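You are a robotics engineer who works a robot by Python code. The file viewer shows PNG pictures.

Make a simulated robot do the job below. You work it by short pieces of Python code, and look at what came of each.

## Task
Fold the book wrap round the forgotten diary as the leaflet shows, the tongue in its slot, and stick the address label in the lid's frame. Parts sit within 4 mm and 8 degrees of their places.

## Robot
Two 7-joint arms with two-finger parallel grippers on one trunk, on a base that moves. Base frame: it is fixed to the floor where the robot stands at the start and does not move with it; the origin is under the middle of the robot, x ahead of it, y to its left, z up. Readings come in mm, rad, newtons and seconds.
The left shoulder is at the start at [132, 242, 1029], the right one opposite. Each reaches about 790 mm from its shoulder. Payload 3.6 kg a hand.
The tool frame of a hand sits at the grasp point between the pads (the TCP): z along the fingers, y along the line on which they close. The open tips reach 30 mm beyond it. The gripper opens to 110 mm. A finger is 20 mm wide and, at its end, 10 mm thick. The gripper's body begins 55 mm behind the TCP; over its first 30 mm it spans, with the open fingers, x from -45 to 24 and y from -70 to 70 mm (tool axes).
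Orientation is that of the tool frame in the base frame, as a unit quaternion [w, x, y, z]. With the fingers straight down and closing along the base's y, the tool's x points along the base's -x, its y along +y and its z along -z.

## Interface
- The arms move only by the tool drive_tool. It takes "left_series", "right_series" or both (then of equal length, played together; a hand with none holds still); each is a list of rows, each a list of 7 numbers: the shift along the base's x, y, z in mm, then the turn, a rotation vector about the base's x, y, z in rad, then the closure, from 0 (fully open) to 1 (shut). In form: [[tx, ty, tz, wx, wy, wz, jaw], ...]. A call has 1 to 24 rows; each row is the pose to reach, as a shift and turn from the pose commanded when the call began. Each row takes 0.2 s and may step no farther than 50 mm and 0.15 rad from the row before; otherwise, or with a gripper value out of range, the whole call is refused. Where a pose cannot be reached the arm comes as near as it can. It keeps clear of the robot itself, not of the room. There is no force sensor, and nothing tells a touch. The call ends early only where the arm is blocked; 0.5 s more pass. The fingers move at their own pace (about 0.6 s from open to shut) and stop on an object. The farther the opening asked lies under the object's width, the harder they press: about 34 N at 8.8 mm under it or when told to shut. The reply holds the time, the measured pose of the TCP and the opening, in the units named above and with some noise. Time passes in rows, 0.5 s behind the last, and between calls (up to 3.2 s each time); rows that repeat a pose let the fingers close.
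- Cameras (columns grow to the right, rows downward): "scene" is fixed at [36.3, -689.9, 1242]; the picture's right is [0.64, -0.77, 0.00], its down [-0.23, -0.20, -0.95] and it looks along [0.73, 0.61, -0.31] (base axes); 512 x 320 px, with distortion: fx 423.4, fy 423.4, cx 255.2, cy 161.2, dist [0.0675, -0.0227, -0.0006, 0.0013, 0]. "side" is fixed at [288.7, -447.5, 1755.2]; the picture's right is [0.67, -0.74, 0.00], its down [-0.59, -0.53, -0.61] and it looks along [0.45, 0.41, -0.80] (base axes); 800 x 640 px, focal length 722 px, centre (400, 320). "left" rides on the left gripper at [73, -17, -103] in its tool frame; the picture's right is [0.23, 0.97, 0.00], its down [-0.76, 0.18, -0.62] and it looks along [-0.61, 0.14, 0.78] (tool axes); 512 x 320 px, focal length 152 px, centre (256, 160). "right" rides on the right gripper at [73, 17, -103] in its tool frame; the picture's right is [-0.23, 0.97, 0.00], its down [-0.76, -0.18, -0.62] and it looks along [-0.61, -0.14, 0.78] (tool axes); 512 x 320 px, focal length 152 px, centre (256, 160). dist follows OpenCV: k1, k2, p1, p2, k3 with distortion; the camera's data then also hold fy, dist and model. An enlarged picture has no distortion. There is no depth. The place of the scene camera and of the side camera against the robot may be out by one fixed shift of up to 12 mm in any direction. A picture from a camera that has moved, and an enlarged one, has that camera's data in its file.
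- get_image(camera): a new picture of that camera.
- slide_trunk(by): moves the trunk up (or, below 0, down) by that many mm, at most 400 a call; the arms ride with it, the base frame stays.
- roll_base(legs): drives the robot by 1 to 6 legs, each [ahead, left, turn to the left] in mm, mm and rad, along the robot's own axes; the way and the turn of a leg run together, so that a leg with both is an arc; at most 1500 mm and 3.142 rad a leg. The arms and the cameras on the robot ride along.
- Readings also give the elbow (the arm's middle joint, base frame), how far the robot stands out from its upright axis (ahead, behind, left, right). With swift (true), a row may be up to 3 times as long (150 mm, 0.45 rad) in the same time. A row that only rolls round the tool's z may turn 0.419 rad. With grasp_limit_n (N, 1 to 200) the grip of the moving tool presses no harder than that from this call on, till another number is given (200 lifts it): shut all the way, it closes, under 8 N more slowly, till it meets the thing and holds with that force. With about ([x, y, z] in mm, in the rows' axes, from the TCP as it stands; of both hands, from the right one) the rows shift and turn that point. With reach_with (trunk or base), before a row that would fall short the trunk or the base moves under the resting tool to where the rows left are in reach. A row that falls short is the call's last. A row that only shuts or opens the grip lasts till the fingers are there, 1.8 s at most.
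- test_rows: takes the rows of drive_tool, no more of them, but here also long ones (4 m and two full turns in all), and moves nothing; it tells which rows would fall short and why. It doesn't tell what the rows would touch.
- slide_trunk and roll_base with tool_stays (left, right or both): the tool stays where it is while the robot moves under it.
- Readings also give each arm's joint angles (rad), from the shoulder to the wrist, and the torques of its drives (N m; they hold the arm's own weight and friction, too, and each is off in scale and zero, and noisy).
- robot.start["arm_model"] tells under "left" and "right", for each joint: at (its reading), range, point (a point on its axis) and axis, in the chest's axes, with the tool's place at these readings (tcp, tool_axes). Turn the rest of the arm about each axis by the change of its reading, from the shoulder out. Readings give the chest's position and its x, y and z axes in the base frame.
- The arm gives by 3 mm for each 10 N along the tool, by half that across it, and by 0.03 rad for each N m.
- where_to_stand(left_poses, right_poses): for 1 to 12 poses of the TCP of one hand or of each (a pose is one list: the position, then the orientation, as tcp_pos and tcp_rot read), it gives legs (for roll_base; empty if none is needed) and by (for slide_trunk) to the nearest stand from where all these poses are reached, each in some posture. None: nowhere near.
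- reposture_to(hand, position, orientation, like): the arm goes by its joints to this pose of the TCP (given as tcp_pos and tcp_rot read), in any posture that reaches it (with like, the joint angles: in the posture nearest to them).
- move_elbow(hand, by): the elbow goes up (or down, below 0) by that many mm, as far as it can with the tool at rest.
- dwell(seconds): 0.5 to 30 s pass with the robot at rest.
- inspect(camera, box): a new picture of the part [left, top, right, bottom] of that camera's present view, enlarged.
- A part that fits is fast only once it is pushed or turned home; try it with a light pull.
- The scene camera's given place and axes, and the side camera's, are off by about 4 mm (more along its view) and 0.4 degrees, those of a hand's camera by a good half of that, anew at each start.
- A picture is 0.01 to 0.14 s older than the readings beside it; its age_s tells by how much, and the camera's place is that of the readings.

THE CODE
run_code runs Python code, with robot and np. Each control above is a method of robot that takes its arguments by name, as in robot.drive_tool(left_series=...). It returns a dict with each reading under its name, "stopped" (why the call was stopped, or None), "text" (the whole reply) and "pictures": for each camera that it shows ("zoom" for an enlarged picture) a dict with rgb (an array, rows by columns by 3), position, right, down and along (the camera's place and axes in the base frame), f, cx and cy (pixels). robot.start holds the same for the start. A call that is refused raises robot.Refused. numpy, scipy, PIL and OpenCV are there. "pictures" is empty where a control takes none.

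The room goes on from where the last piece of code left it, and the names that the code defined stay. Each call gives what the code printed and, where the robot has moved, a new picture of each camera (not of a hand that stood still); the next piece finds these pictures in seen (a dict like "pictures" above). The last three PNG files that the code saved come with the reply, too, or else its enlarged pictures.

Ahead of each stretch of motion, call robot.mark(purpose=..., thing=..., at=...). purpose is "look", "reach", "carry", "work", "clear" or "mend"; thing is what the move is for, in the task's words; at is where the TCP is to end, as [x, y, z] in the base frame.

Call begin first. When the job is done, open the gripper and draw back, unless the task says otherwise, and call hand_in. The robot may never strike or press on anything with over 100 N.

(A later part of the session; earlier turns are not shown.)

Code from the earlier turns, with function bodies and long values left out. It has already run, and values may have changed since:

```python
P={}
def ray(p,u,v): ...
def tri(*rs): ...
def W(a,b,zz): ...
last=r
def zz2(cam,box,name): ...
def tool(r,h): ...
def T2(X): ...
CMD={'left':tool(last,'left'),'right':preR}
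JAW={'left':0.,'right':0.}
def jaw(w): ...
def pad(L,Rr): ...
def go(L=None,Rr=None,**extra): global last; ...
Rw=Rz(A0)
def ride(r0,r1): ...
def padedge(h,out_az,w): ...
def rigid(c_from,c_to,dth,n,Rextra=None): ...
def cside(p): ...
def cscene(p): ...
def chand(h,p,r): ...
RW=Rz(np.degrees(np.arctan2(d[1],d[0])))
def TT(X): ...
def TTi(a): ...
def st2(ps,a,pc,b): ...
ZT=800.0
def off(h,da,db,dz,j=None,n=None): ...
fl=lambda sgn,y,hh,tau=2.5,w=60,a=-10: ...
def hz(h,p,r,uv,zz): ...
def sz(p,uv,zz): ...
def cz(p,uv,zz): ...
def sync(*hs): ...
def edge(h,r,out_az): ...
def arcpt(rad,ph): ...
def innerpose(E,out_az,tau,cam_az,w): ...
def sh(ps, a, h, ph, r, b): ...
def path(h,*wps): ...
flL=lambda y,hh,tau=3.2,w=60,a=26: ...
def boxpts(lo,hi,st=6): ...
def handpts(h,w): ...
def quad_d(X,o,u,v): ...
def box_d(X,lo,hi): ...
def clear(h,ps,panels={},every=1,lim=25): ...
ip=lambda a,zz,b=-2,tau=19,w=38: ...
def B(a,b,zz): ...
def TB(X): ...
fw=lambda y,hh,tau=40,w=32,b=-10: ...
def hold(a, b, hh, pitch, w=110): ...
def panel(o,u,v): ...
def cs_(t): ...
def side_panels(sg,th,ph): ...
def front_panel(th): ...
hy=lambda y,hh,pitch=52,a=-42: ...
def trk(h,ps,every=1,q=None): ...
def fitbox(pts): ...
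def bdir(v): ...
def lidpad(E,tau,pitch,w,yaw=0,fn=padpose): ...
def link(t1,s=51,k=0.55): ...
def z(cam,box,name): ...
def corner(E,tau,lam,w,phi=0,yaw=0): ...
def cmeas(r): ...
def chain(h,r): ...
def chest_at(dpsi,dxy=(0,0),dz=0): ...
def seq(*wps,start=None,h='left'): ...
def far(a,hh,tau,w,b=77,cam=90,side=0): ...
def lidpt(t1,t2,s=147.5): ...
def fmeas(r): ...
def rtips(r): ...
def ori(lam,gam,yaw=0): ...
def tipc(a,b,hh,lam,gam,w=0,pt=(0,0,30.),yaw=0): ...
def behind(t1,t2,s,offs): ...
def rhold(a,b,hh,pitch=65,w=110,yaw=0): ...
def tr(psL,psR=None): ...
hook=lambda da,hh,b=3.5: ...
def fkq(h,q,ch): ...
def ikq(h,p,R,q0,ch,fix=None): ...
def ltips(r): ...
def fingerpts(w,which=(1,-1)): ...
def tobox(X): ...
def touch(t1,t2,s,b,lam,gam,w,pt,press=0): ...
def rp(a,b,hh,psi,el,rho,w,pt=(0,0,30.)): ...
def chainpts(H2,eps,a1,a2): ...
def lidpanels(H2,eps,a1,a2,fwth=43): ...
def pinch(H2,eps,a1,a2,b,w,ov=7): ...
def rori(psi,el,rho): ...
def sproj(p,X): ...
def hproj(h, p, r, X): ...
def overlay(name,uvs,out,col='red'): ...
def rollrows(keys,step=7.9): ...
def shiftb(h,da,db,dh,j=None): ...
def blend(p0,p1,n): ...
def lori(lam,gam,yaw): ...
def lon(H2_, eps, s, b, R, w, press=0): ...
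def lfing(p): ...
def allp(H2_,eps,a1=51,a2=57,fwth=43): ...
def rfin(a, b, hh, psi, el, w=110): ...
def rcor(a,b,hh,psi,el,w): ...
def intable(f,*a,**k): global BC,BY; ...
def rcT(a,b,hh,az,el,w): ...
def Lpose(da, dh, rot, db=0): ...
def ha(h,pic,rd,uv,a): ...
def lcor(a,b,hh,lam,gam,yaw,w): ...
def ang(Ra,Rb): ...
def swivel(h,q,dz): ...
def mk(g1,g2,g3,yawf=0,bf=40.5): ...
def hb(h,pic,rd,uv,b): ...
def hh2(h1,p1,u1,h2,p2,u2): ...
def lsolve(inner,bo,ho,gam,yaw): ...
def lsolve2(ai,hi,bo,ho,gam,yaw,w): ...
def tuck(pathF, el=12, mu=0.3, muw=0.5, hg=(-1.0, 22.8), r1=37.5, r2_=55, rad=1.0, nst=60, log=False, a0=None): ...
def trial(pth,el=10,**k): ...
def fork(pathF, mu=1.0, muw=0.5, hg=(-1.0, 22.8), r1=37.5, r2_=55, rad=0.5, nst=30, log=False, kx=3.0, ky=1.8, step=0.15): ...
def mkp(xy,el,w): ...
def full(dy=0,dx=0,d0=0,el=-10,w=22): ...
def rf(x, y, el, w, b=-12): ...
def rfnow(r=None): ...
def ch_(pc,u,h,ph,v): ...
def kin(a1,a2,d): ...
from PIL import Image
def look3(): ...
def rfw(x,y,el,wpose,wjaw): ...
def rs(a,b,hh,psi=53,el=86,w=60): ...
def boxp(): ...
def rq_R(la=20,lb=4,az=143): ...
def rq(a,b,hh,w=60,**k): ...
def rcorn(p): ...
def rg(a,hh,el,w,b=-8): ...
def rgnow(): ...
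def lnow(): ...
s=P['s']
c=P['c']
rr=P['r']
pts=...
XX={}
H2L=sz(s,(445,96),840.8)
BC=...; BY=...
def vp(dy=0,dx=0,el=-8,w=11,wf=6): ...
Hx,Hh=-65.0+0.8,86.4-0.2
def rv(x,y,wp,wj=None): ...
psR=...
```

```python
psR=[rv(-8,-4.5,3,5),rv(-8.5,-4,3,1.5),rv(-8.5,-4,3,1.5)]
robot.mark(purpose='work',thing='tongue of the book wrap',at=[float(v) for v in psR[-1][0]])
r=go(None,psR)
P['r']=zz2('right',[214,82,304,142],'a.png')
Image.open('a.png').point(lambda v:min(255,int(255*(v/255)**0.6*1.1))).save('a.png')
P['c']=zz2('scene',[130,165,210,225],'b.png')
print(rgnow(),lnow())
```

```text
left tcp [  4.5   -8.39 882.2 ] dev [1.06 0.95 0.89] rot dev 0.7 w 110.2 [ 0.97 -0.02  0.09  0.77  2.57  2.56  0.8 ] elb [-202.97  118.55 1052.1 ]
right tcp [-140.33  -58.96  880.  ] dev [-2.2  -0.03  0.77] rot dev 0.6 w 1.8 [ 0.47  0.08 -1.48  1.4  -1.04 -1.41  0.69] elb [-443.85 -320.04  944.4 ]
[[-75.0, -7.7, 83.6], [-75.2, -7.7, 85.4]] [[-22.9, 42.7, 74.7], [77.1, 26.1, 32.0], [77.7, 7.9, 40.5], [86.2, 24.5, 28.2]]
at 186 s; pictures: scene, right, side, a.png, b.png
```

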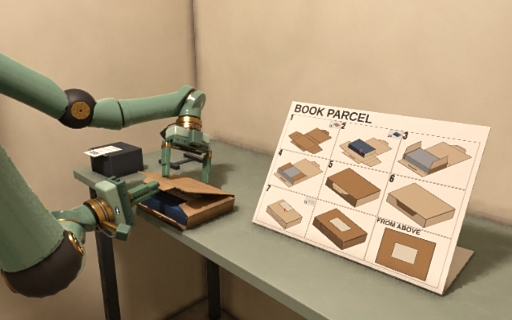

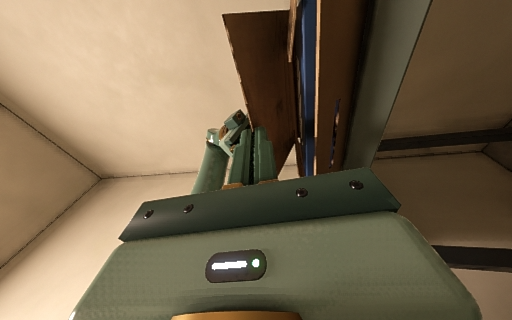

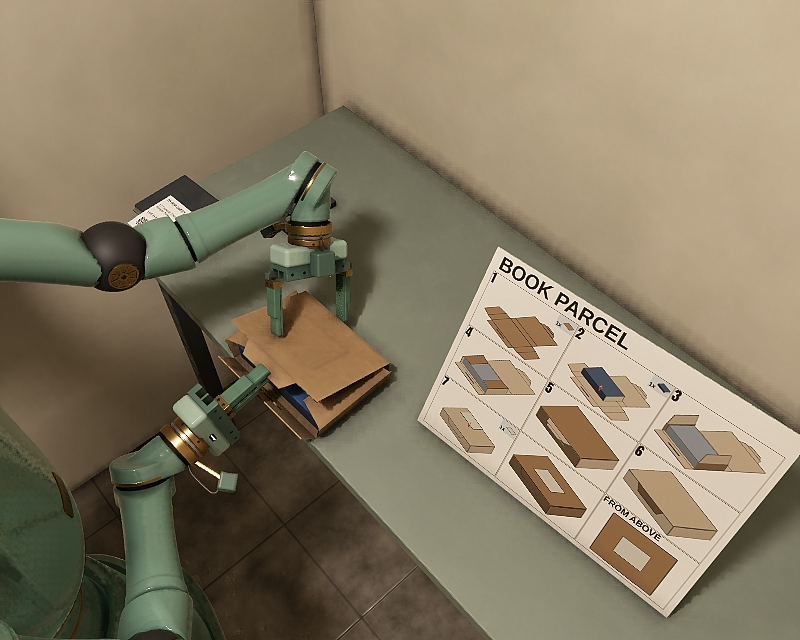

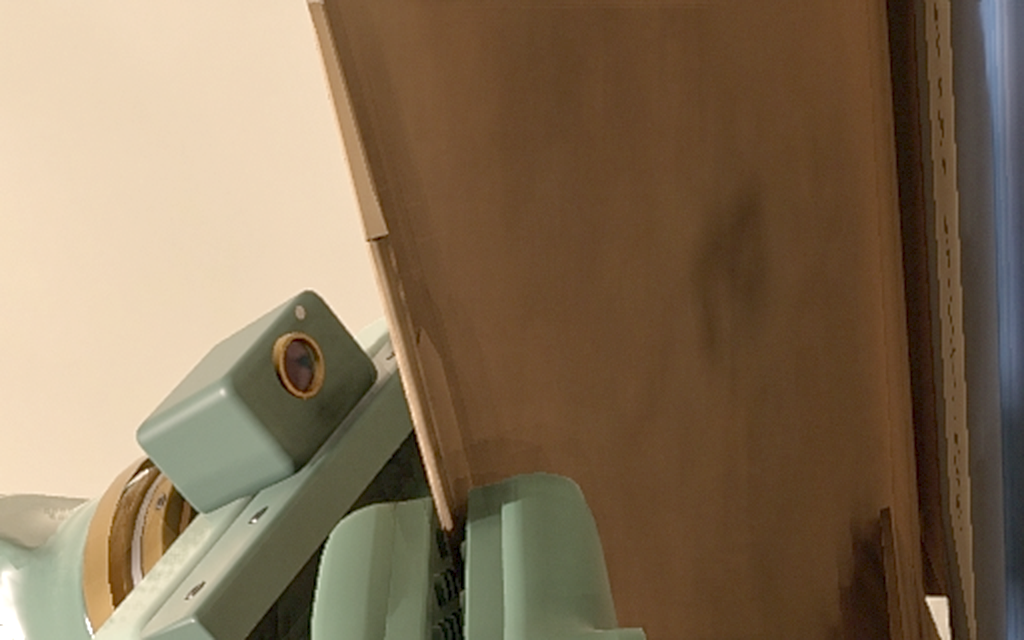

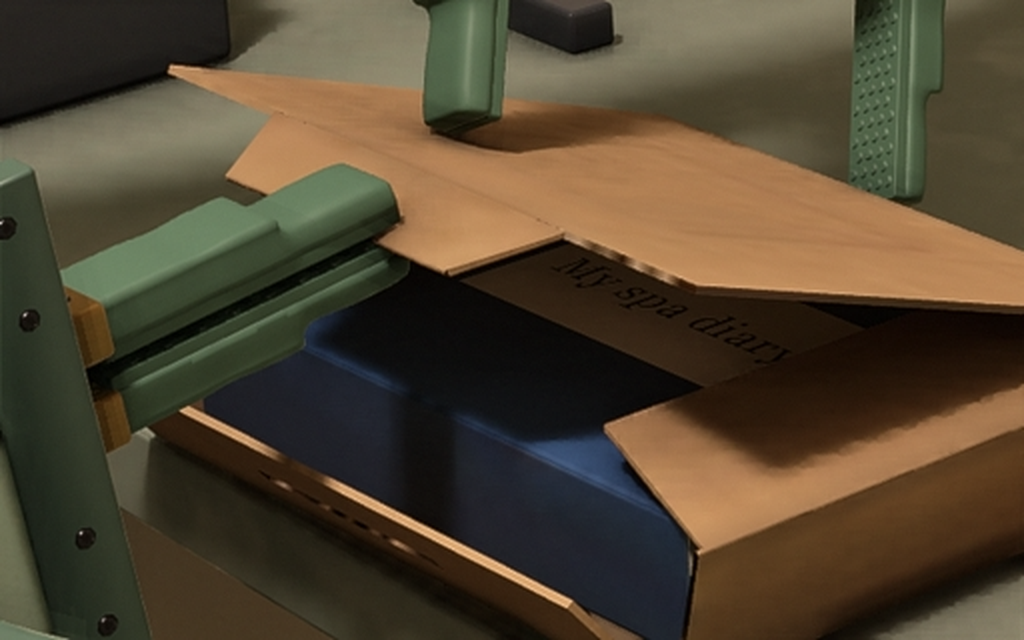

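```python
psR=[rv(-10,-20,26,26),rv(-22,-23,26,26),rv(-34,-26,26,26)]
robot.mark(purpose='clear',thing='tongue of the book wrap',at=[float(v) for v in psR[-1][0]])
r=go(None,psR)
P['s2']=zz2('side',[235,335,335,425],'a.png')
P['r']=zz2('right',[214,82,304,142],'b.png')
Image.open('b.png').point(lambda v:min(255,int(255*(v/255)**0.6*1.1))).save('b.png')
P['c']=zz2('scene',[130,165,210,225],'c.png')
print(rgnow(),lnow())
```

```text
left tcp [  2.78  -9.26 882.3 ] dev [-0.66  0.08  0.99] rot dev 0.2 w 110.2 [ 0.96 -0.02  0.08  0.77  2.57  2.56  0.79] elb [-203.16  118.43 1049.2 ]
right tcp [-166.05  -58.98  869.5 ] dev [-0.84  0.97  0.88] rot dev 0.8 w 25.8 [ 0.41  0.1  -1.5   1.42 -1.06 -1.44  0.7 ] elb [-460.55 -322.99  935.  ]
[[-99.1, -6.8, 60.9], [-102.5, -6.7, 86.4]] [[-24.7, 42.1, 75.4], [74.8, 25.1, 31.8], [75.4, 7.0, 40.2], [83.9, 23.6, 27.8]]
at 187 s; pictures: scene, right, side, a.png, b.png, c.png
```

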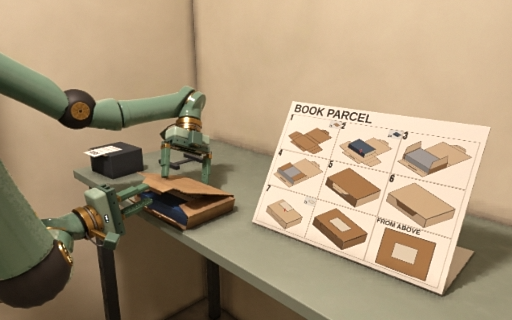

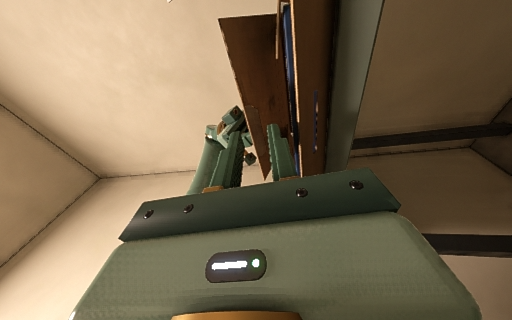

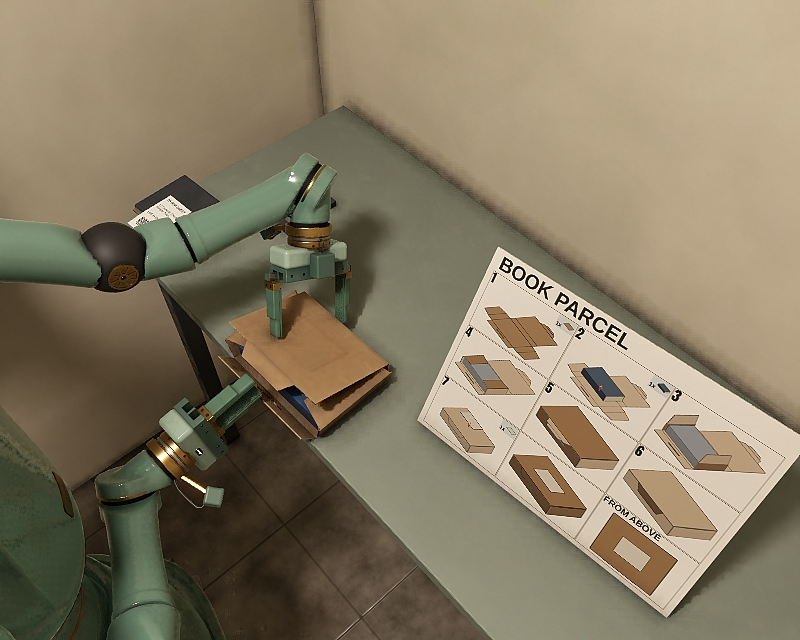

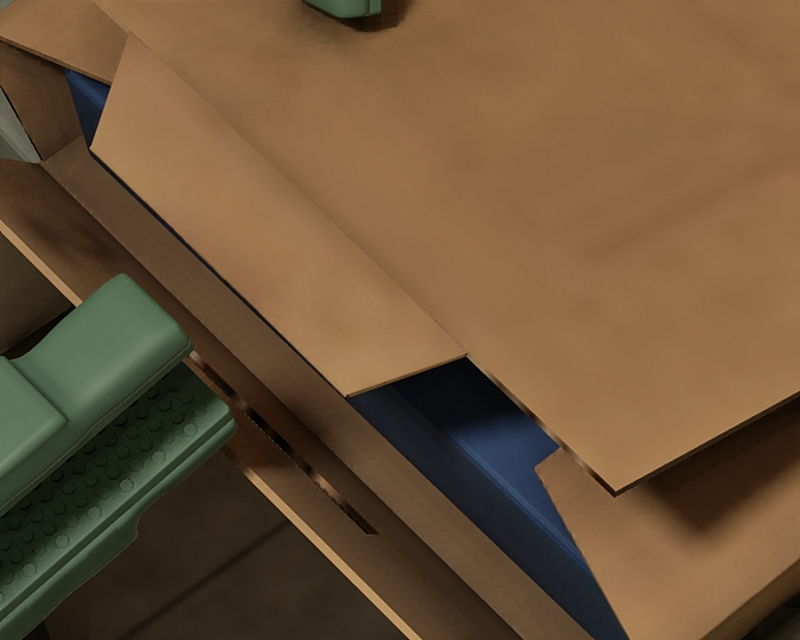

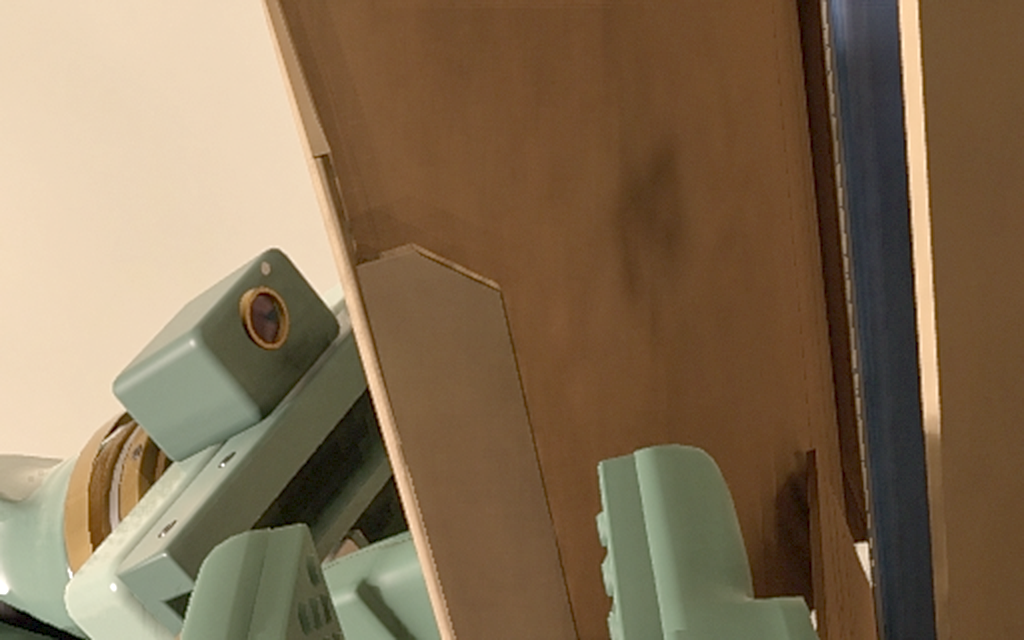

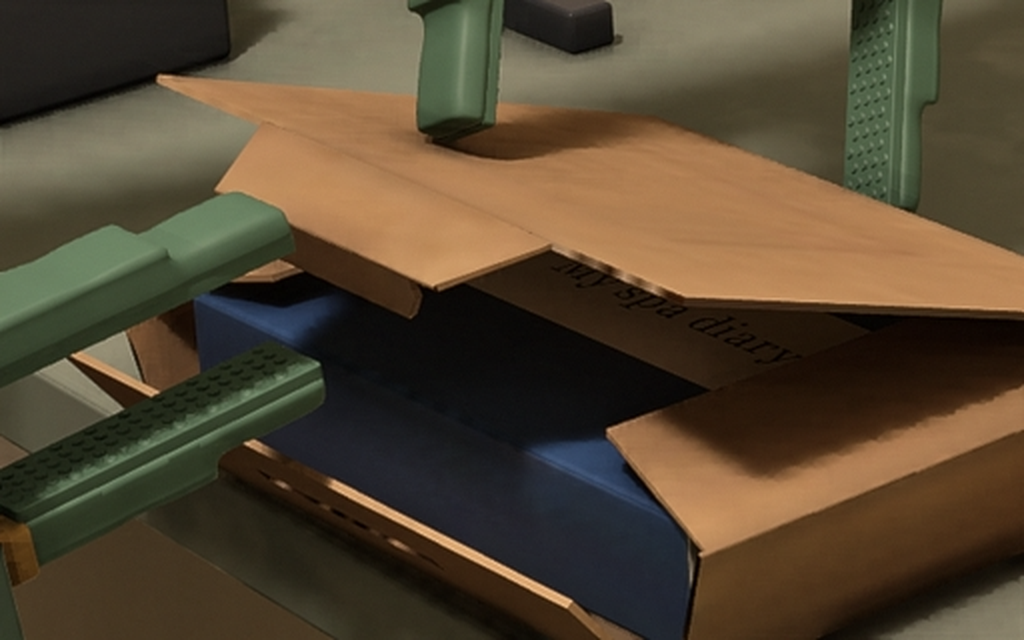

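```python
s2=P['s2'];c=P['c'];rr=P['r']
def cr(pc,u,h,ph,v):
    o,d=ray(cscene(pc),u[0]/2,u[1]/2);o2,d2=ray(chand(h,ph,last),v[0]/2,v[1]/2)
    x,e=tri((TT(o),RW.T@d),(T2(o2),Rw.T@d2));return TB(x),round(e[0],1)
for k,(u,v) in {'hinge':((466,353),(550,245)),'knee':((347,396),(435,288)),'lidR':((614,492),(682,299))}.items():
    X,e=st2(s2,u,c,v); print(k,TB(X),e)
print('knee c+r',cr(c,(435,288),'right',rr,(315,157)),'end c+r',cr(c,(411,318),'right',rr,(500,290)))
for a_ in (-88,-85,-82,-79): print(a_,'knee',ha('right',rr,last,(322,157),a_),'root',ha('right',rr,last,(360,264),a_),'shoulder',ha('right',rr,last,(412,249),a_),'end',ha('right',rr,last,(500,290),a_))
print('end scene',[TB(cz(c,(411,318),hh)) for hh in (868,870,872)])
```

```text
hinge [-64.9  -54.91 887.79] 0.0
knee [-85.79 -42.27 880.7 ] 0.1
lidR [-64.65 -99.76 888.1 ] 0.0
knee c+r (array([-86.48, -42.18, 881.78]), np.float64(1.2)) end c+r (array([-82.21, -25.72, 868.9 ]), np.float64(1.1))
-88 knee [-88.  -41.7  81.7] root [-88.  -31.8  80.9] shoulder [-88.  -32.3  75.8] end [-88.  -27.1  68.6]
-85 knee [-85.  -40.8  82.6] root [-85.  -30.7  81.8] shoulder [-85.  -31.2  76.5] end [-85.  -26.   69.2]
-82 knee [-82.  -40.   83.4] root [-82.  -29.7  82.6] shoulder [-82.  -30.2  77.3] end [-82.  -24.9  69.8]
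-79 knee [-79.  -39.2  84.3] root [-79.  -28.6  83.5] shoulder [-79.  -29.2  78. ] end [-79.  -23.7  70.4]
end scene [array([-81.65, -26.09, 868.  ]), array([-84.32, -30.24, 870.  ]), array([-86.99, -34.4 , 872.  ])]
at 187 s; pictures: none, as the robot has not moved
```

```python
def rh(a,hh,el=6,b=68,w=0):
    R=rori(0,el,-90); return W(*B(a,b,ZT+hh))-R@np.array([0,0,32.]),R,jaw(w)
pRa=(CMD['right'][0],CMD['right'][1],JAW['right'])
psR=seq(rh(-112,55,-2,25,12),rh(-112,26,4,62,1),rh(-101,16.5,6,68,1),start=pRa)
psR+=[rh(a_,h_,6,68,1) for a_,h_ in ((-93.5,17.5),(-88,20.8),(-81.3,23.3),(-75.5,24.3),(-71.8,24.3))]
pL,RL=CMD['left']; n=len(psR)
psL=[(pL,RL,JAW['left'])]*(n-3)+[(pL+bdir((-x,0,-x*1.5)),RL,JAW['left']) for x in (1,2,2.8)]
print(n,tr(psL,psR)); 
pn=lidpanels((76,41),19,38,91,50); clear('right',psR[:-5],pn,1,14)
robot.mark(purpose='work',thing='front wall of the book wrap',at=[float(v) for v in psR[-1][0]])
r=go(psL,psR)
P['s']=zz2('side',[180,260,400,470],'a.png')
P['r']=zz2('right',[176,20,368,140],'b.png')
P['c']=zz2('scene',[120,160,240,240],'c.png')
print(rgnow(),lnow())
```

```text
9 every row is in reach
0 [-178.73  -27.44  853.88] 
1 [-179.4    -8.95  841.06] 
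2 [-180.07    9.53  828.23] 
3 [-169.21   15.95  819.84] f+/fw 14 f-/fw 6
left tcp [  0.92  -8.74 878.2 ] dev [0.28 0.7  1.09] rot dev 0.2 w 110.2 [ 0.95 -0.02  0.09  0.78  2.57  2.56  0.79] elb [-208.59  119.5  1044.9 ]
right tcp [-142.68   18.79  828.3 ] dev [-2.65  1.73  0.66] rot dev 0.7 w 0.0 [ 0.52 -0.16 -1.62  1.12 -0.69 -1.46  0.68] elb [-418.24 -247.67  951.7 ]
[[-74.4, 70.1, 24.6], [-74.4, 70.1, 24.6]] [[-26.5, 42.6, 71.2], [73.1, 25.6, 27.8], [73.7, 7.5, 36.3], [82.2, 24.1, 23.9]]
at 190 s; pictures: scene, right, left, side, a.png, b.png, c.png
```

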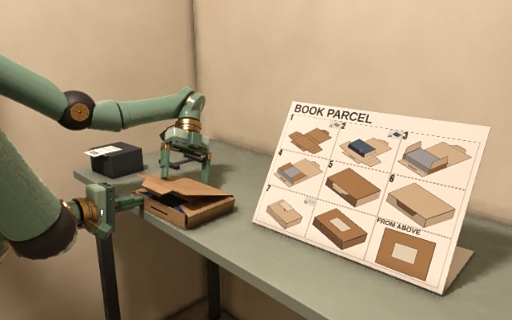

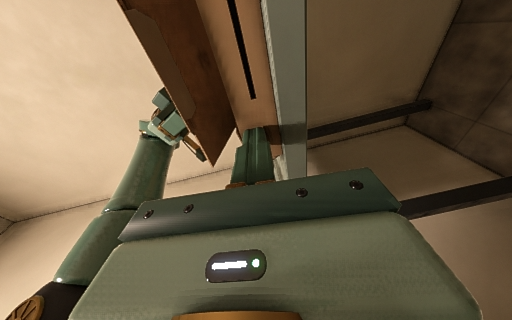

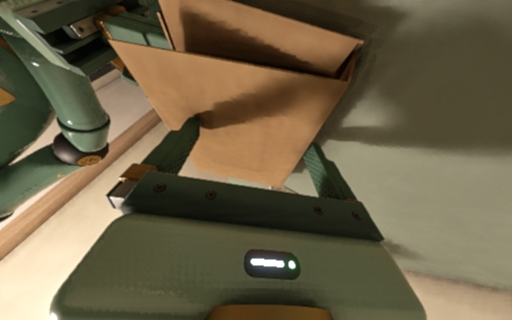

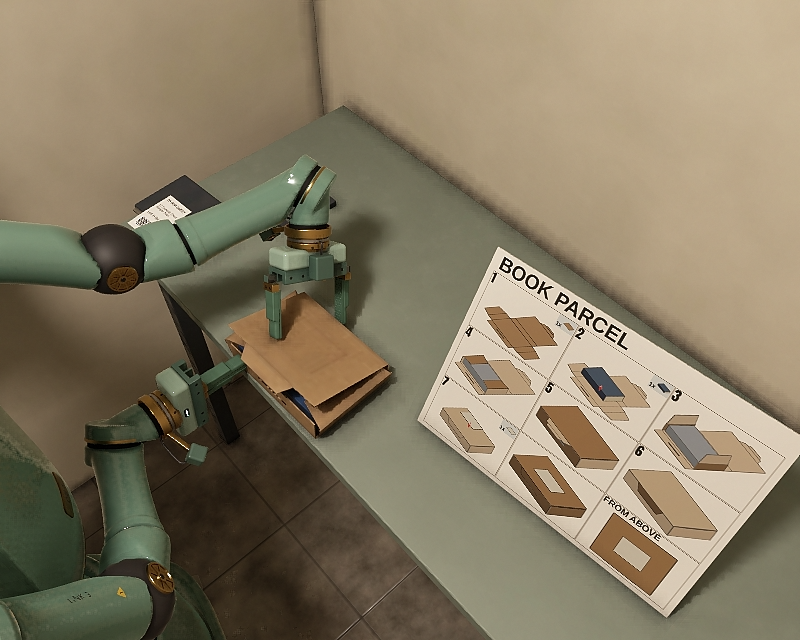

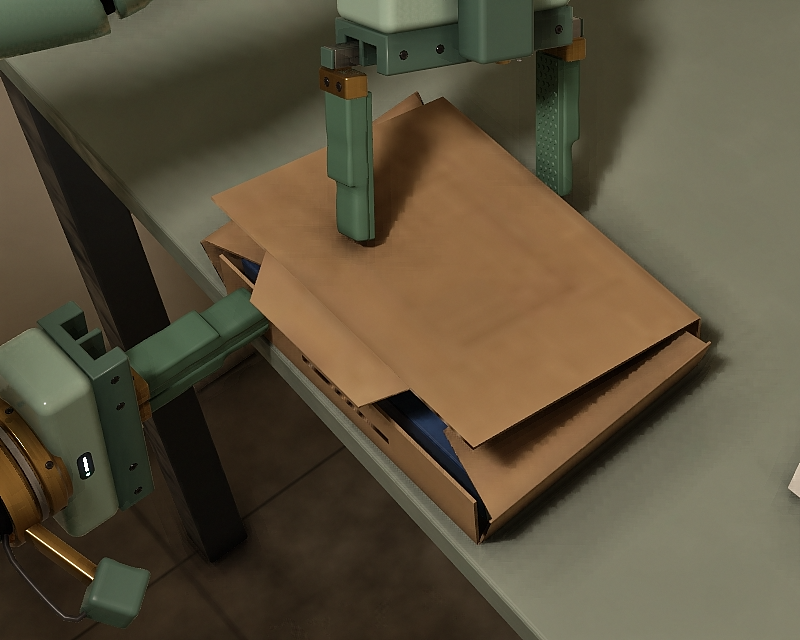

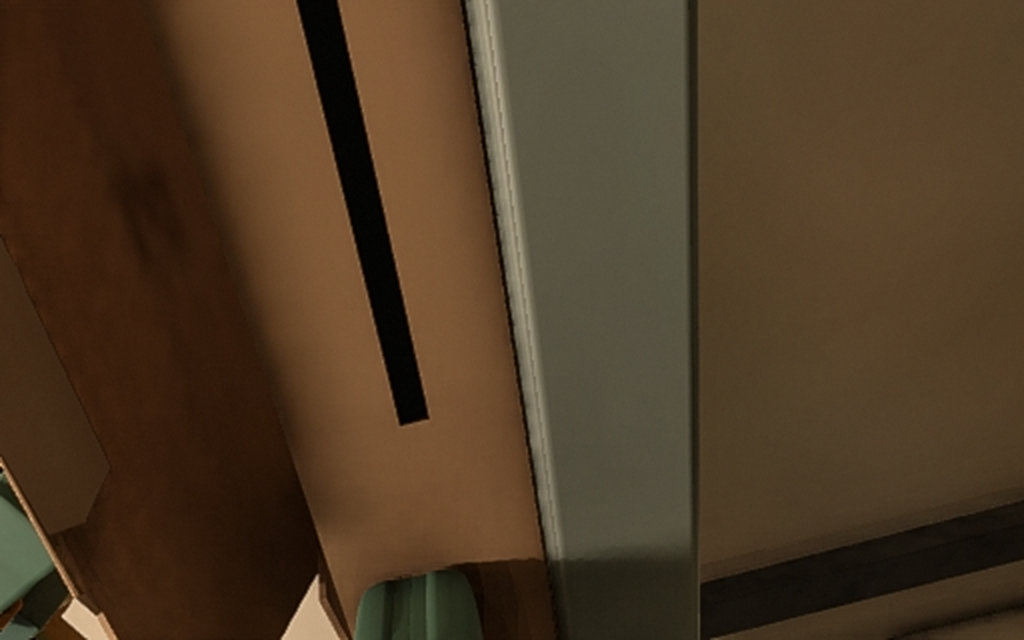

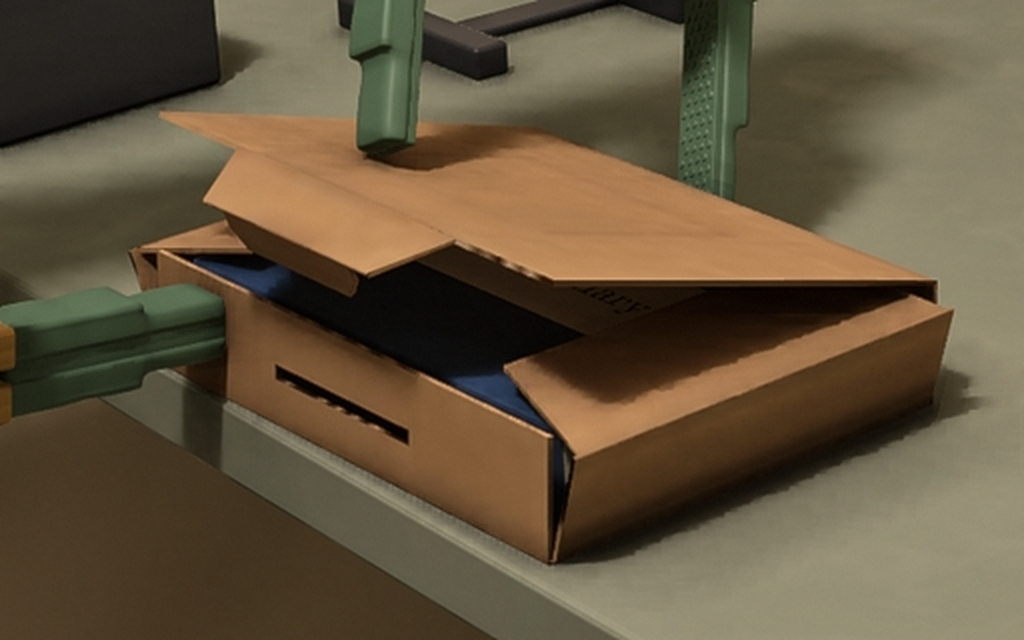

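```python
s=P['s'];c=P['c'];rr=P['r']
pts={'FRbase':((481,542),(554,563)),'fwR':((474,503),(549,435)),'fwL':((219,255),(158,252)),'H2R':((699,318),(937,282)),'lidR':((474,446),(553,281)),'lidL':((212,197),(160,112)),'rwF':((490,522),(575,458)),'rwB':((712,343),(953,310)),'lwF':((200,243),(129,251)),'flapR':((409,390),(452,240)),'kneeR':((358,406),(367,276))}
XX={}
for k,(u,v) in pts.items():
    X,e=st2(s,u,c,v); XX[k]=X; print(k,TB(X),e)
print('H2L',TB(sz(s,(443,97),840.8)))
```

```text
FRbase [-72.34 -99.83 800.6 ] 0.1
fwR [ -72.27 -100.52  839.95] 0.2
fwL [-71.84 100.05 837.94] 0.2
H2R [ 75.32 -99.49 840.08] 0.5
lidR [-66.36 -99.09 883.51] 0.2
lidL [-66.93  98.81 883.68] 0.1
rwF [ -72.47 -111.94  836.83] 0.3
rwB [  70.95 -112.14  835.92] 0.3
lwF [-73.23 115.47 834.38] 0.2
flapR [-68.6  -55.81 884.21] 0.0
kneeR [-87.92 -41.03 874.96] 0.3
H2L [ 75.    98.66 840.8 ]
at 190 s; pictures: none, as the robot has not moved
```

```python
def rh2(a,b,hh,psi=-5,el=4,rho=-82):
    R=rori(psi,el,rho); return W(*B(a,b,ZT+hh))-R@np.array([0,0,32.]),R,jaw(1)
t_=rh2(-58,110,29); print('x axis',np.round(tobox(np.array([t_[0]+t_[1][:,0]*100]))[0]-tobox(np.array([t_[0]]))[0],1))
pRa=(CMD['right'][0],CMD['right'][1],JAW['right'])
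ps1=[rh2(-86,80,23,-1,6,-88),rh2(-104,104,24,-3,5,-85),rh2(-98,132,26),rh2(-60,133,27),rh2(-58,124,27),rh2(-58,117,28.5),rh2(-58,111,29.5),rh2(-58,106.3,29.5)]
print(tr(None,ps1))
robot.mark(purpose='mend',thing='left side wall of the book wrap',at=[float(v) for v in ps1[-1][0]])
r=go(None,ps1)
P['s']=zz2('side',[180,260,400,470],'a.png')
P['l']=zz2('left',[90,0,370,175],'b.png')
P['c']=zz2('scene',[120,160,240,240],'c.png')
print(rgnow(),lnow())
```

```text
x axis [ -9.6 -98.6 -13.9]
right hand would fall short: row 2, 3, 4, 5, 6, 7, 8 (row 2: the arm would meet the robot's body; short by 31.0 mm and 0.07 rad; no clear posture reaches the last pose from here; it does with the base 71.0 mm ahead and 71.0 to the left; it does with the tool t
left tcp [  0.94  -8.94 877.  ] dev [ 0.3   0.5  -0.11] rot dev 0.2 w 110.2 [ 0.96 -0.02  0.09  0.77  2.56  2.55  0.79] elb [-207.27  118.32 1047.  ]
right tcp [-156.6    27.46  827.2 ] dev [-28.83 -31.17  -4.53] rot dev 8.0 w 0.0 [ 0.71 -0.25 -1.97  1.09 -0.24 -1.76  0.98] elb [-372.94 -230.14  984.  ]
[[-88.0, 78.7, 23.7], [-88.0, 78.7, 23.7]] [[-26.5, 42.4, 70.0], [73.1, 25.4, 26.6], [73.7, 7.3, 35.1], [82.2, 23.9, 22.7]]
at 191 s; pictures: scene, right, side, a.png, b.png, c.png
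```

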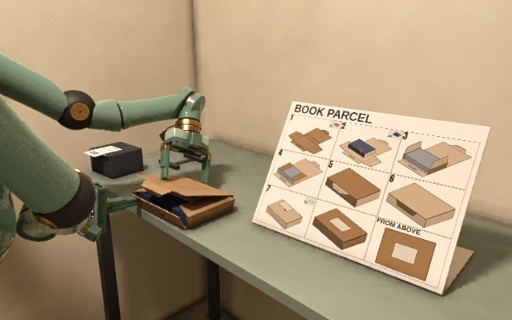

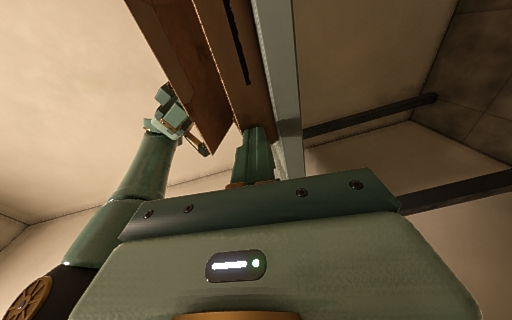

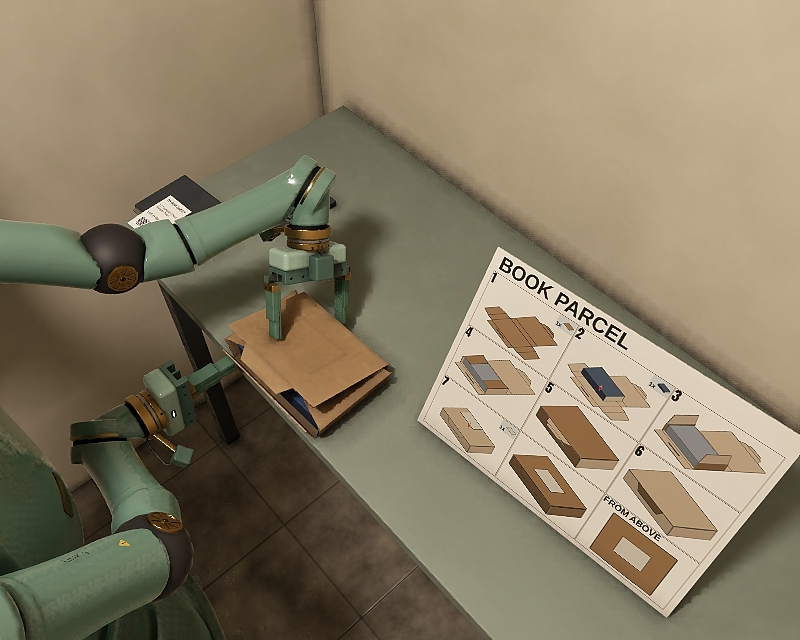

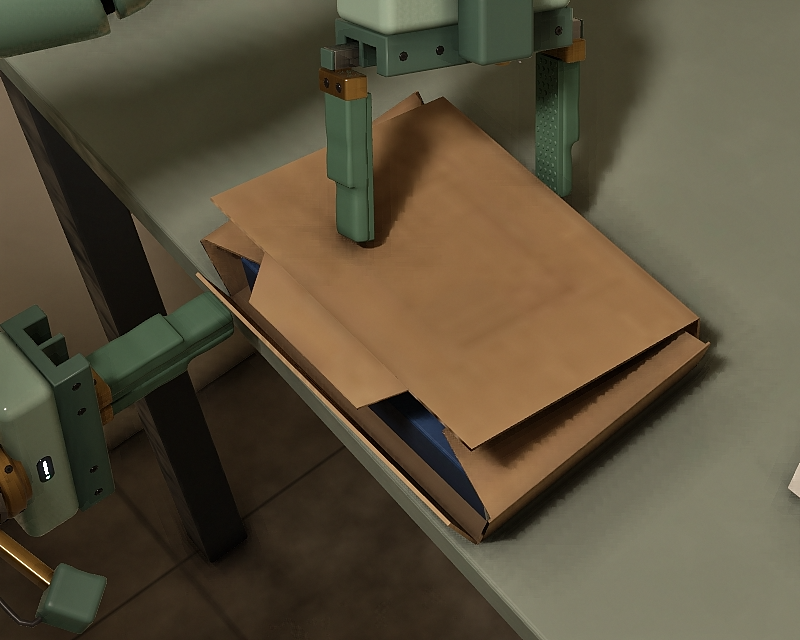

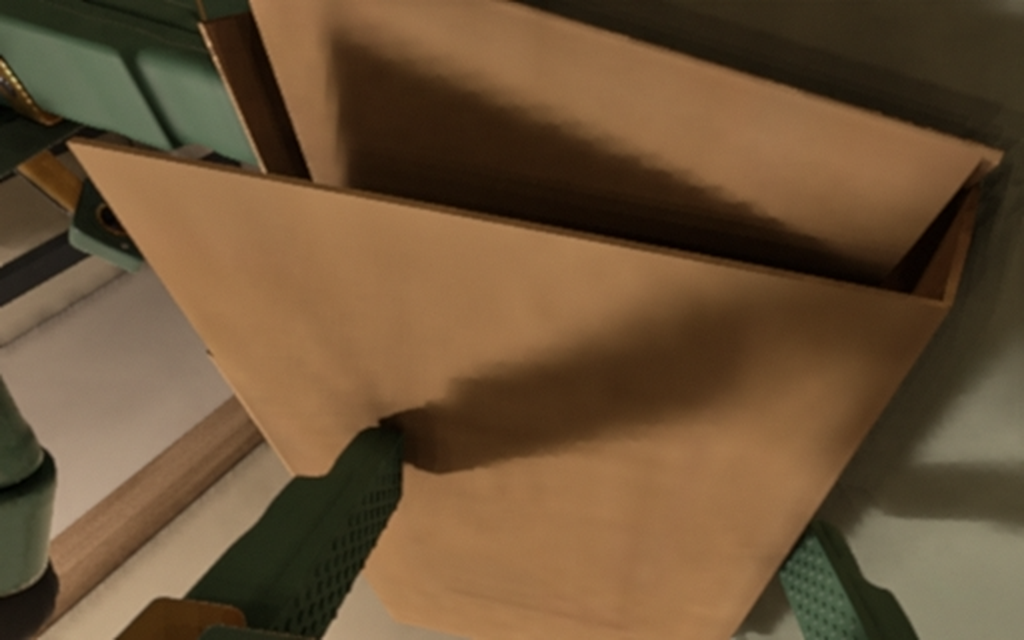

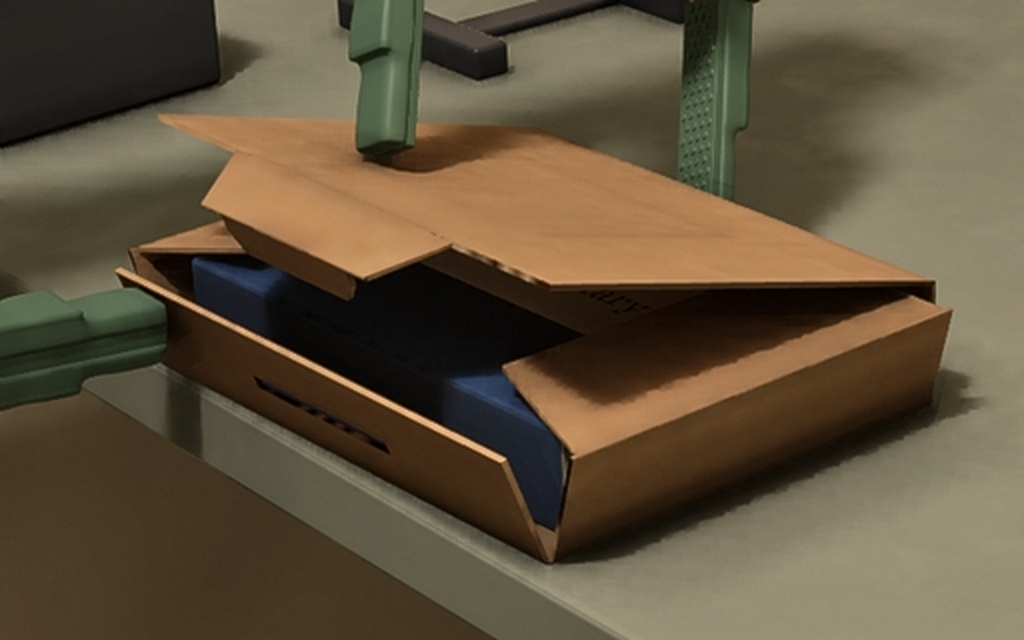

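```python
print(r['text'][:900])
p_,R_=tool(last,'right'); print(ang(R_,ps1[0][1]),ang(R_,ps1[1][1]),p_-ps1[0][0])
```

```text
time: 191.0
left_tcp_pos: [712.6, 107.5, 877.0]
left_tcp_rot: [-0.009, 0.716, 0.629, -0.303]
left_grip_width: 110.2
left_joint angles: [0.956, -0.023, 0.089, 0.77, 2.564, 2.552, 0.791]
left_joint torques: [16.82, -1.09, -1.18, 3.2, 0.47, 0.82, -0.07]
left_elbow: [517.9, 254.6, 1047.0]
right_tcp_pos: [559.4, 159.2, 827.2]
right_tcp_rot: [0.463, -0.497, 0.554, -0.48]
right_grip_width: 0.0
right_joint angles: [0.71, -0.251, -1.972, 1.089, -0.237, -1.761, 0.983]
right_joint torques: [7.08, -9.07, 4.57, 2.05, -1.1, -0.66, 0.09]
right_elbow: [318.8, -75.9, 984.0]
right hand out of reach, approached as far as the arm can: row 2 (row 2: the arm would meet the robot's body; short by 30.0 mm and 0.07 rad)
right joints allow a turn about the tool's z of: [0.175, -1.047]
trunk travel left (down, up): [-349.0, 414.0]
robot x, y, heading: [151.3, 124.0, -0.3]
stands out: [662.0, 307.0, 303.0, 307.0]
c
0.43168477130267735 4.121114258738173 [-2.06 -1.41  0.86]
at 191 s; pictures: none, as the robot has not moved
```

```python
p_,R_=tool(last,'right'); CMD['right']=(p_+bdir((1.0,0,-0.5)),R_); JAW['right']=jaw(1)
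k0=(CMD['left'][0],CMD['left'][1],JAW['left']); print(lfing(k0))
k6,x=lsolve((-26,59,67),119,25,9,-26); print(x)
ks=[lcor(-28,42,68.5,26,25,-88,110),lcor(-27,44,69,17,24,-86,110),lcor(-26,50,69,10,18,-70,110),lcor(-26,57,68,11,11,-45,102),lcor(-26,59,67,20,9,-30,97),k6]
psL=seq(*ks,start=k0)
for inner,bo,ho in (((-27,59.5,67),111,28),((-28,60,66),105,30),((-29.5,60.5,64),100,31.5),((-31,61,62),95.5,32)):
    p_,x=lsolve(inner,bo,ho,9.5,-26); psL.append(p_); print(np.round(x,1))
psL=[k0]*2+psL
for p_ in psL: print(lfing(p_))
psR=[rh(-81.5,23.3,6,62,1),rh(-75.5,24.3,6,40,1),rh(-72.5,24.3,6,15,1),rh(-72.5,24.3,6,-10,1)]
psL_,psR_=pad(psL,psR); print(len(psL),tr(psL_,psR_)); trk('left',psL,4)
```

```text
[[-26.9, 42.0, 70.3], [72.6, 24.9, 26.6], [73.2, 6.8, 35.0], [81.7, 23.3, 22.6]]
[29.77 92.02]
[31.4 82.4]
[32.4 74.5]
[32.7 67.1]
[33.6 60.9]
[[-26.9, 42.0, 70.3], [72.6, 24.9, 26.6], [73.2, 6.8, 35.0], [81.7, 23.3, 22.6]]
[[-26.9, 42.0, 70.3], [72.6, 24.9, 26.6], [73.2, 6.8, 35.0], [81.7, 23.3, 22.6]]
[[-28.0, 42.0, 68.5], [71.5, 25.1, 24.8], [72.2, 7.0, 33.2], [80.6, 23.5, 20.8]]
[[-27.7, 43.0, 68.7], [75.3, 31.6, 32.1], [76.3, 13.4, 40.3], [84.7, 30.6, 28.7]]
[[-27.0, 44.0, 69.0], [78.8, 38.3, 39.6], [80.1, 20.1, 47.8], [88.5, 37.8, 36.9]]
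[[-27.3, 45.8, 69.2], [79.3, 52.7, 43.0], [82.3, 34.3, 50.5], [89.0, 53.3, 40.7]]
[[-27.0, 47.7, 69.2], [78.9, 67.1, 46.8], [83.7, 48.9, 53.6], [88.6, 68.9, 44.8]]
[[-26.0, 50.0, 69.0], [77.8, 81.5, 50.8], [84.3, 63.6, 57.0], [87.3, 84.4, 49.2]]
[[-26.7, 51.1, 69.0], [70.9, 93.2, 50.0], [79.4, 76.0, 55.7], [80.0, 97.1, 48.3]]
[[-26.9, 52.6, 68.9], [63.5, 104.5, 49.5], [74.0, 88.2, 54.5], [72.0, 109.4, 47.6]]
[[-26.6, 54.6, 68.5], [55.7, 115.1, 49.1], [67.9, 99.9, 53.5], [63.6, 120.9, 47.2]]
[[-26.0, 57.0, 68.0], [47.4, 125.2, 48.9], [61.3, 111.3, 52.7], [54.6, 131.9, 47.0]]
[[-26.3, 57.3, 67.7], [39.6, 129.0, 43.8], [54.7, 116.4, 47.4], [46.2, 136.2, 41.4]]
[[-26.3, 58.0, 67.4], [31.8, 132.4, 38.9], [48.0, 121.1, 42.3], [37.7, 140.0, 36.0]]
[[-26.0, 59.0, 67.0], [24.1, 135.3, 34.2], [41.2, 125.5, 37.4], [29.2, 143.2, 30.9]]
[[-26.1, 58.8, 67.1], [19.7, 131.6, 27.8], [37.2, 122.3, 30.9], [24.6, 139.3, 23.6]]
[[-26.0, 59.0, 67.0], [15.4, 127.7, 21.9], [33.2, 119.0, 25.0], [19.9, 135.1, 17.0]]
[[-27.0, 59.5, 67.0], [10.2, 119.6, 24.7], [27.9, 111.0, 28.0], [14.7, 126.9, 19.6]]
[[-28.0, 60.0, 66.0], [5.5, 113.6, 26.7], [23.2, 105.0, 30.0], [10.0, 120.9, 21.4]]
[[-29.5, 60.5, 64.0], [0.6, 108.6, 28.2], [18.4, 100.0, 31.5], [5.1, 115.8, 22.9]]
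[[-31.0, 61.0, 62.0], [-3.8, 104.1, 28.7], [14.0, 95.5, 32.0], [0.7, 111.2, 23.2]]
21 every row is in reach
l 0 err 0.0 [ 0.96 -0.02  0.09  0.76  2.56  2.55  0.79] elb [-206.25  116.89 1049.55] wr [  78.66   68.46 1031.88]
l 4 err 0.0 [ 0.8  -0.03  0.09  1.11  2.52  2.58  0.87] elb [-237.64  120.68 1012.59] wr [  46.2    78.07 1050.57]
l 8 err 0.0 [ 0.64 -0.08  0.13  1.46  2.31  2.58  1.21] elb [-277.94  114.36  980.77] wr [  -3.54   90.21 1069.93]
l 12 err 0.0 [ 0.59 -0.11  0.19  1.56  2.16  2.66  1.48] elb [-294.23  110.84  971.01] wr [ -21.24  106.69 1067.36]
l 16 err 0.0 [ 0.59 -0.13  0.39  1.49  2.24  2.71  1.55] elb [-295.65  109.4   970.5 ] wr [ -16.88  154.14 1034.62]
l 20 err 0.0 [ 0.56 -0.14  0.39  1.51  2.28  2.76  1.53] elb [-303.01  108.9   966.33] wr [ -23.77  154.69 1027.64]
at 191 s; pictures: scene, side
```

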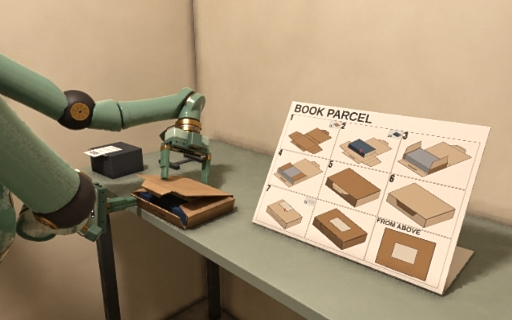

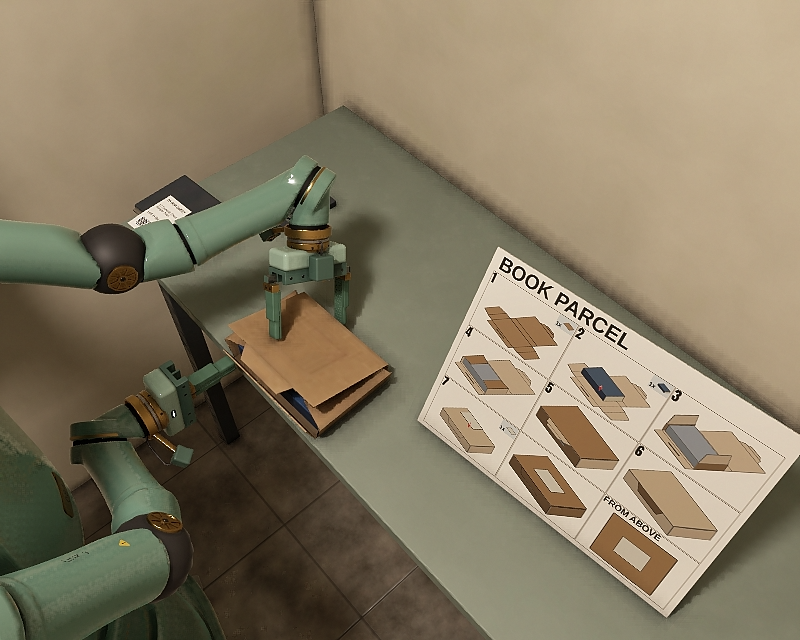

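```python
robot.mark(purpose='work',thing='front wall of the book wrap',at=[float(v) for v in psR[-1][0]])
r=go(None,psR)
print(rgnow(),lnow())
P['c']=zz2('scene',[120,160,240,240],'c.png')
```

```text
left tcp [  0.97  -9.24 877.1 ] dev [ 0.33  0.21 -0.01] rot dev 0.3 w 110.2 [ 0.95 -0.02  0.09  0.77  2.57  2.56  0.79] elb [-209.1   116.54 1048.5 ]
right tcp [-140.14  -59.84  828.  ] dev [-2.36  1.07  0.36] rot dev 0.4 w 0.0 [ 0.83  0.01 -1.99  1.37 -0.24 -1.76  0.97] elb [-355.01 -317.09  987.9 ]
[[-74.8, -8.7, 24.5], [-74.8, -8.7, 24.5]] [[-26.5, 41.9, 70.1], [73.2, 25.3, 26.7], [73.8, 7.1, 35.1], [82.2, 23.8, 22.7]]
at 192 s; pictures: scene, right, side, c.png
```

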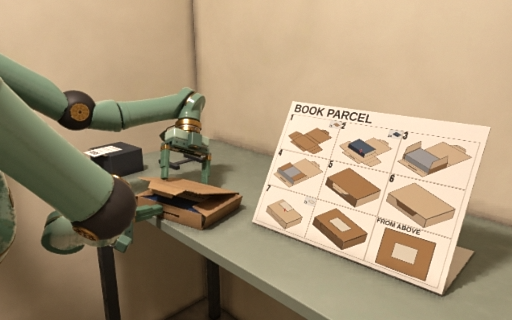

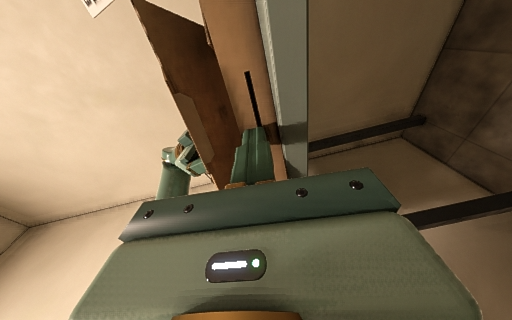

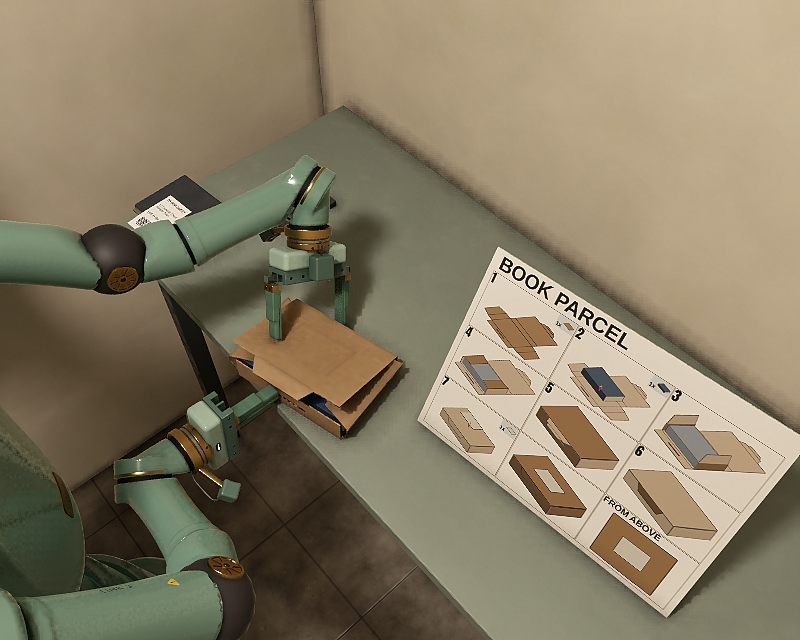

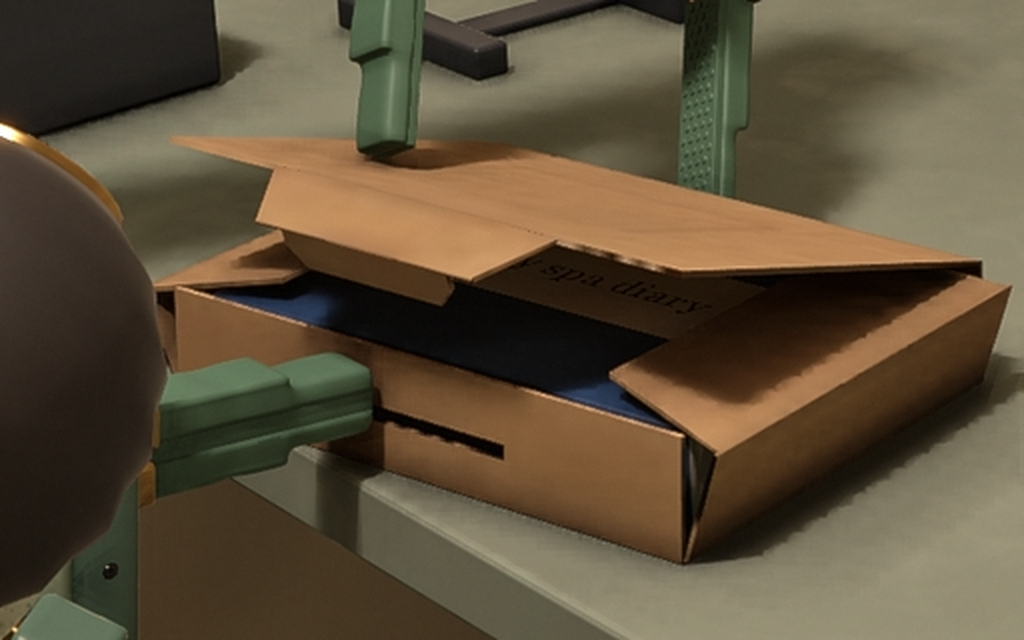

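```python
P['s']=zz2('side',[200,270,420,470],'a.png')
```

```text
at 192 s; pictures: a.png
```

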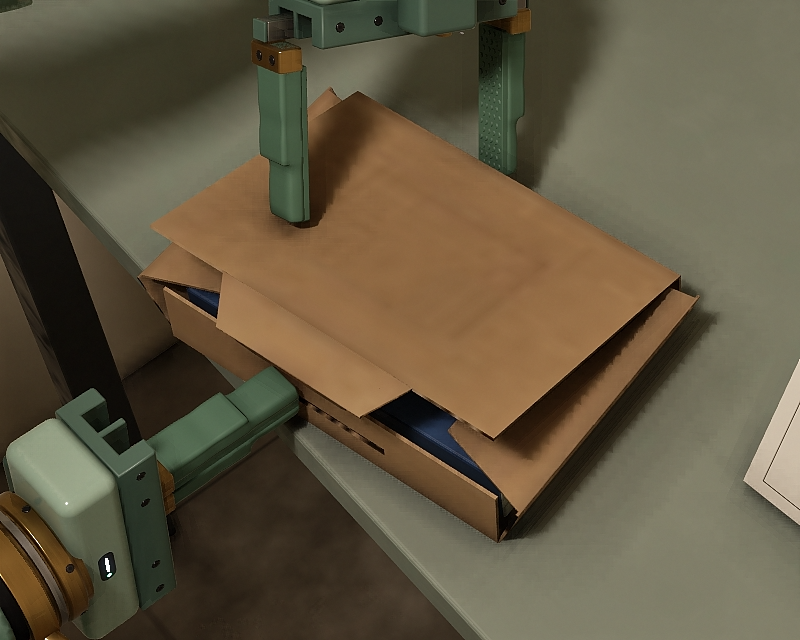

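```python
s=P['s'];c=P['c']
pts={'FRbase':((499,541),(686,564)),'fwR':((497,497),(682,435)),'fwL':((163,288),(174,289)),'H2R':((681,276),(981,261)),'lidR':((492,436),(677,270)),'lidL':((151,226),(171,139)),'rwF':((518,516),(718,455)),'rwB':((700,296),(1012,285)),'flapR':((412,389),(555,241)),'kneeR':((359,417),(473,283)),'kneeL':((217,325),(256,221))}
XX={}
for k,(u,v) in pts.items():
    X,e=st2(s,u,c,v); XX[k]=X
H2L=sz(s,(358,92),840.8)
BC,BY=fitbox([(XX['FRbase'],(-72.3,-99.8)),(XX['fwR'],(-73,-100)),(XX['fwL'],(-73,99.8)),(XX['H2R'],(75,-99.6)),(H2L,(75,99.0))])
print(BC,BY)
for k,X in XX.items(): print(k,TB(X))
print('lwF',TB(sz(s,(138,276),834)),'lwB',TB(sz(s,(331,87),834)))
print(rgnow(),lnow())
```

```text
res [[0.1, -0.0], [-2.2, -0.8], [-1.6, -0.6], [1.6, 0.6], [2.0, 0.8]]
[-28.9  -61.81] 13.104348301844094
FRbase [-72.4  -99.73 800.54]
fwR [-70.71 -99.69 839.3 ]
fwL [-71.3  100.02 838.03]
H2R [ 73.25 -99.84 840.91]
lidR [-67.62 -98.2  886.93]
lidL [-68.13  98.73 886.15]
rwF [ -71.8  -112.63  836.99]
rwB [  71.7  -112.18  836.2 ]
flapR [-68.42 -54.86 886.32]
kneeR [-88.77 -41.43 877.89]
kneeL [-88.75  41.86 878.59]
lwF [-71.3 117.  834. ] lwB [ 71.36 116.19 834.  ]
[[-76.6, 21.2, 24.5], [-76.6, 21.2, 24.5]] [[-19.6, 61.8, 70.1], [75.1, 26.5, 26.7], [72.3, 8.6, 35.1], [83.7, 23.3, 22.7]]
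at 192 s; pictures: none, as the robot has not moved
```

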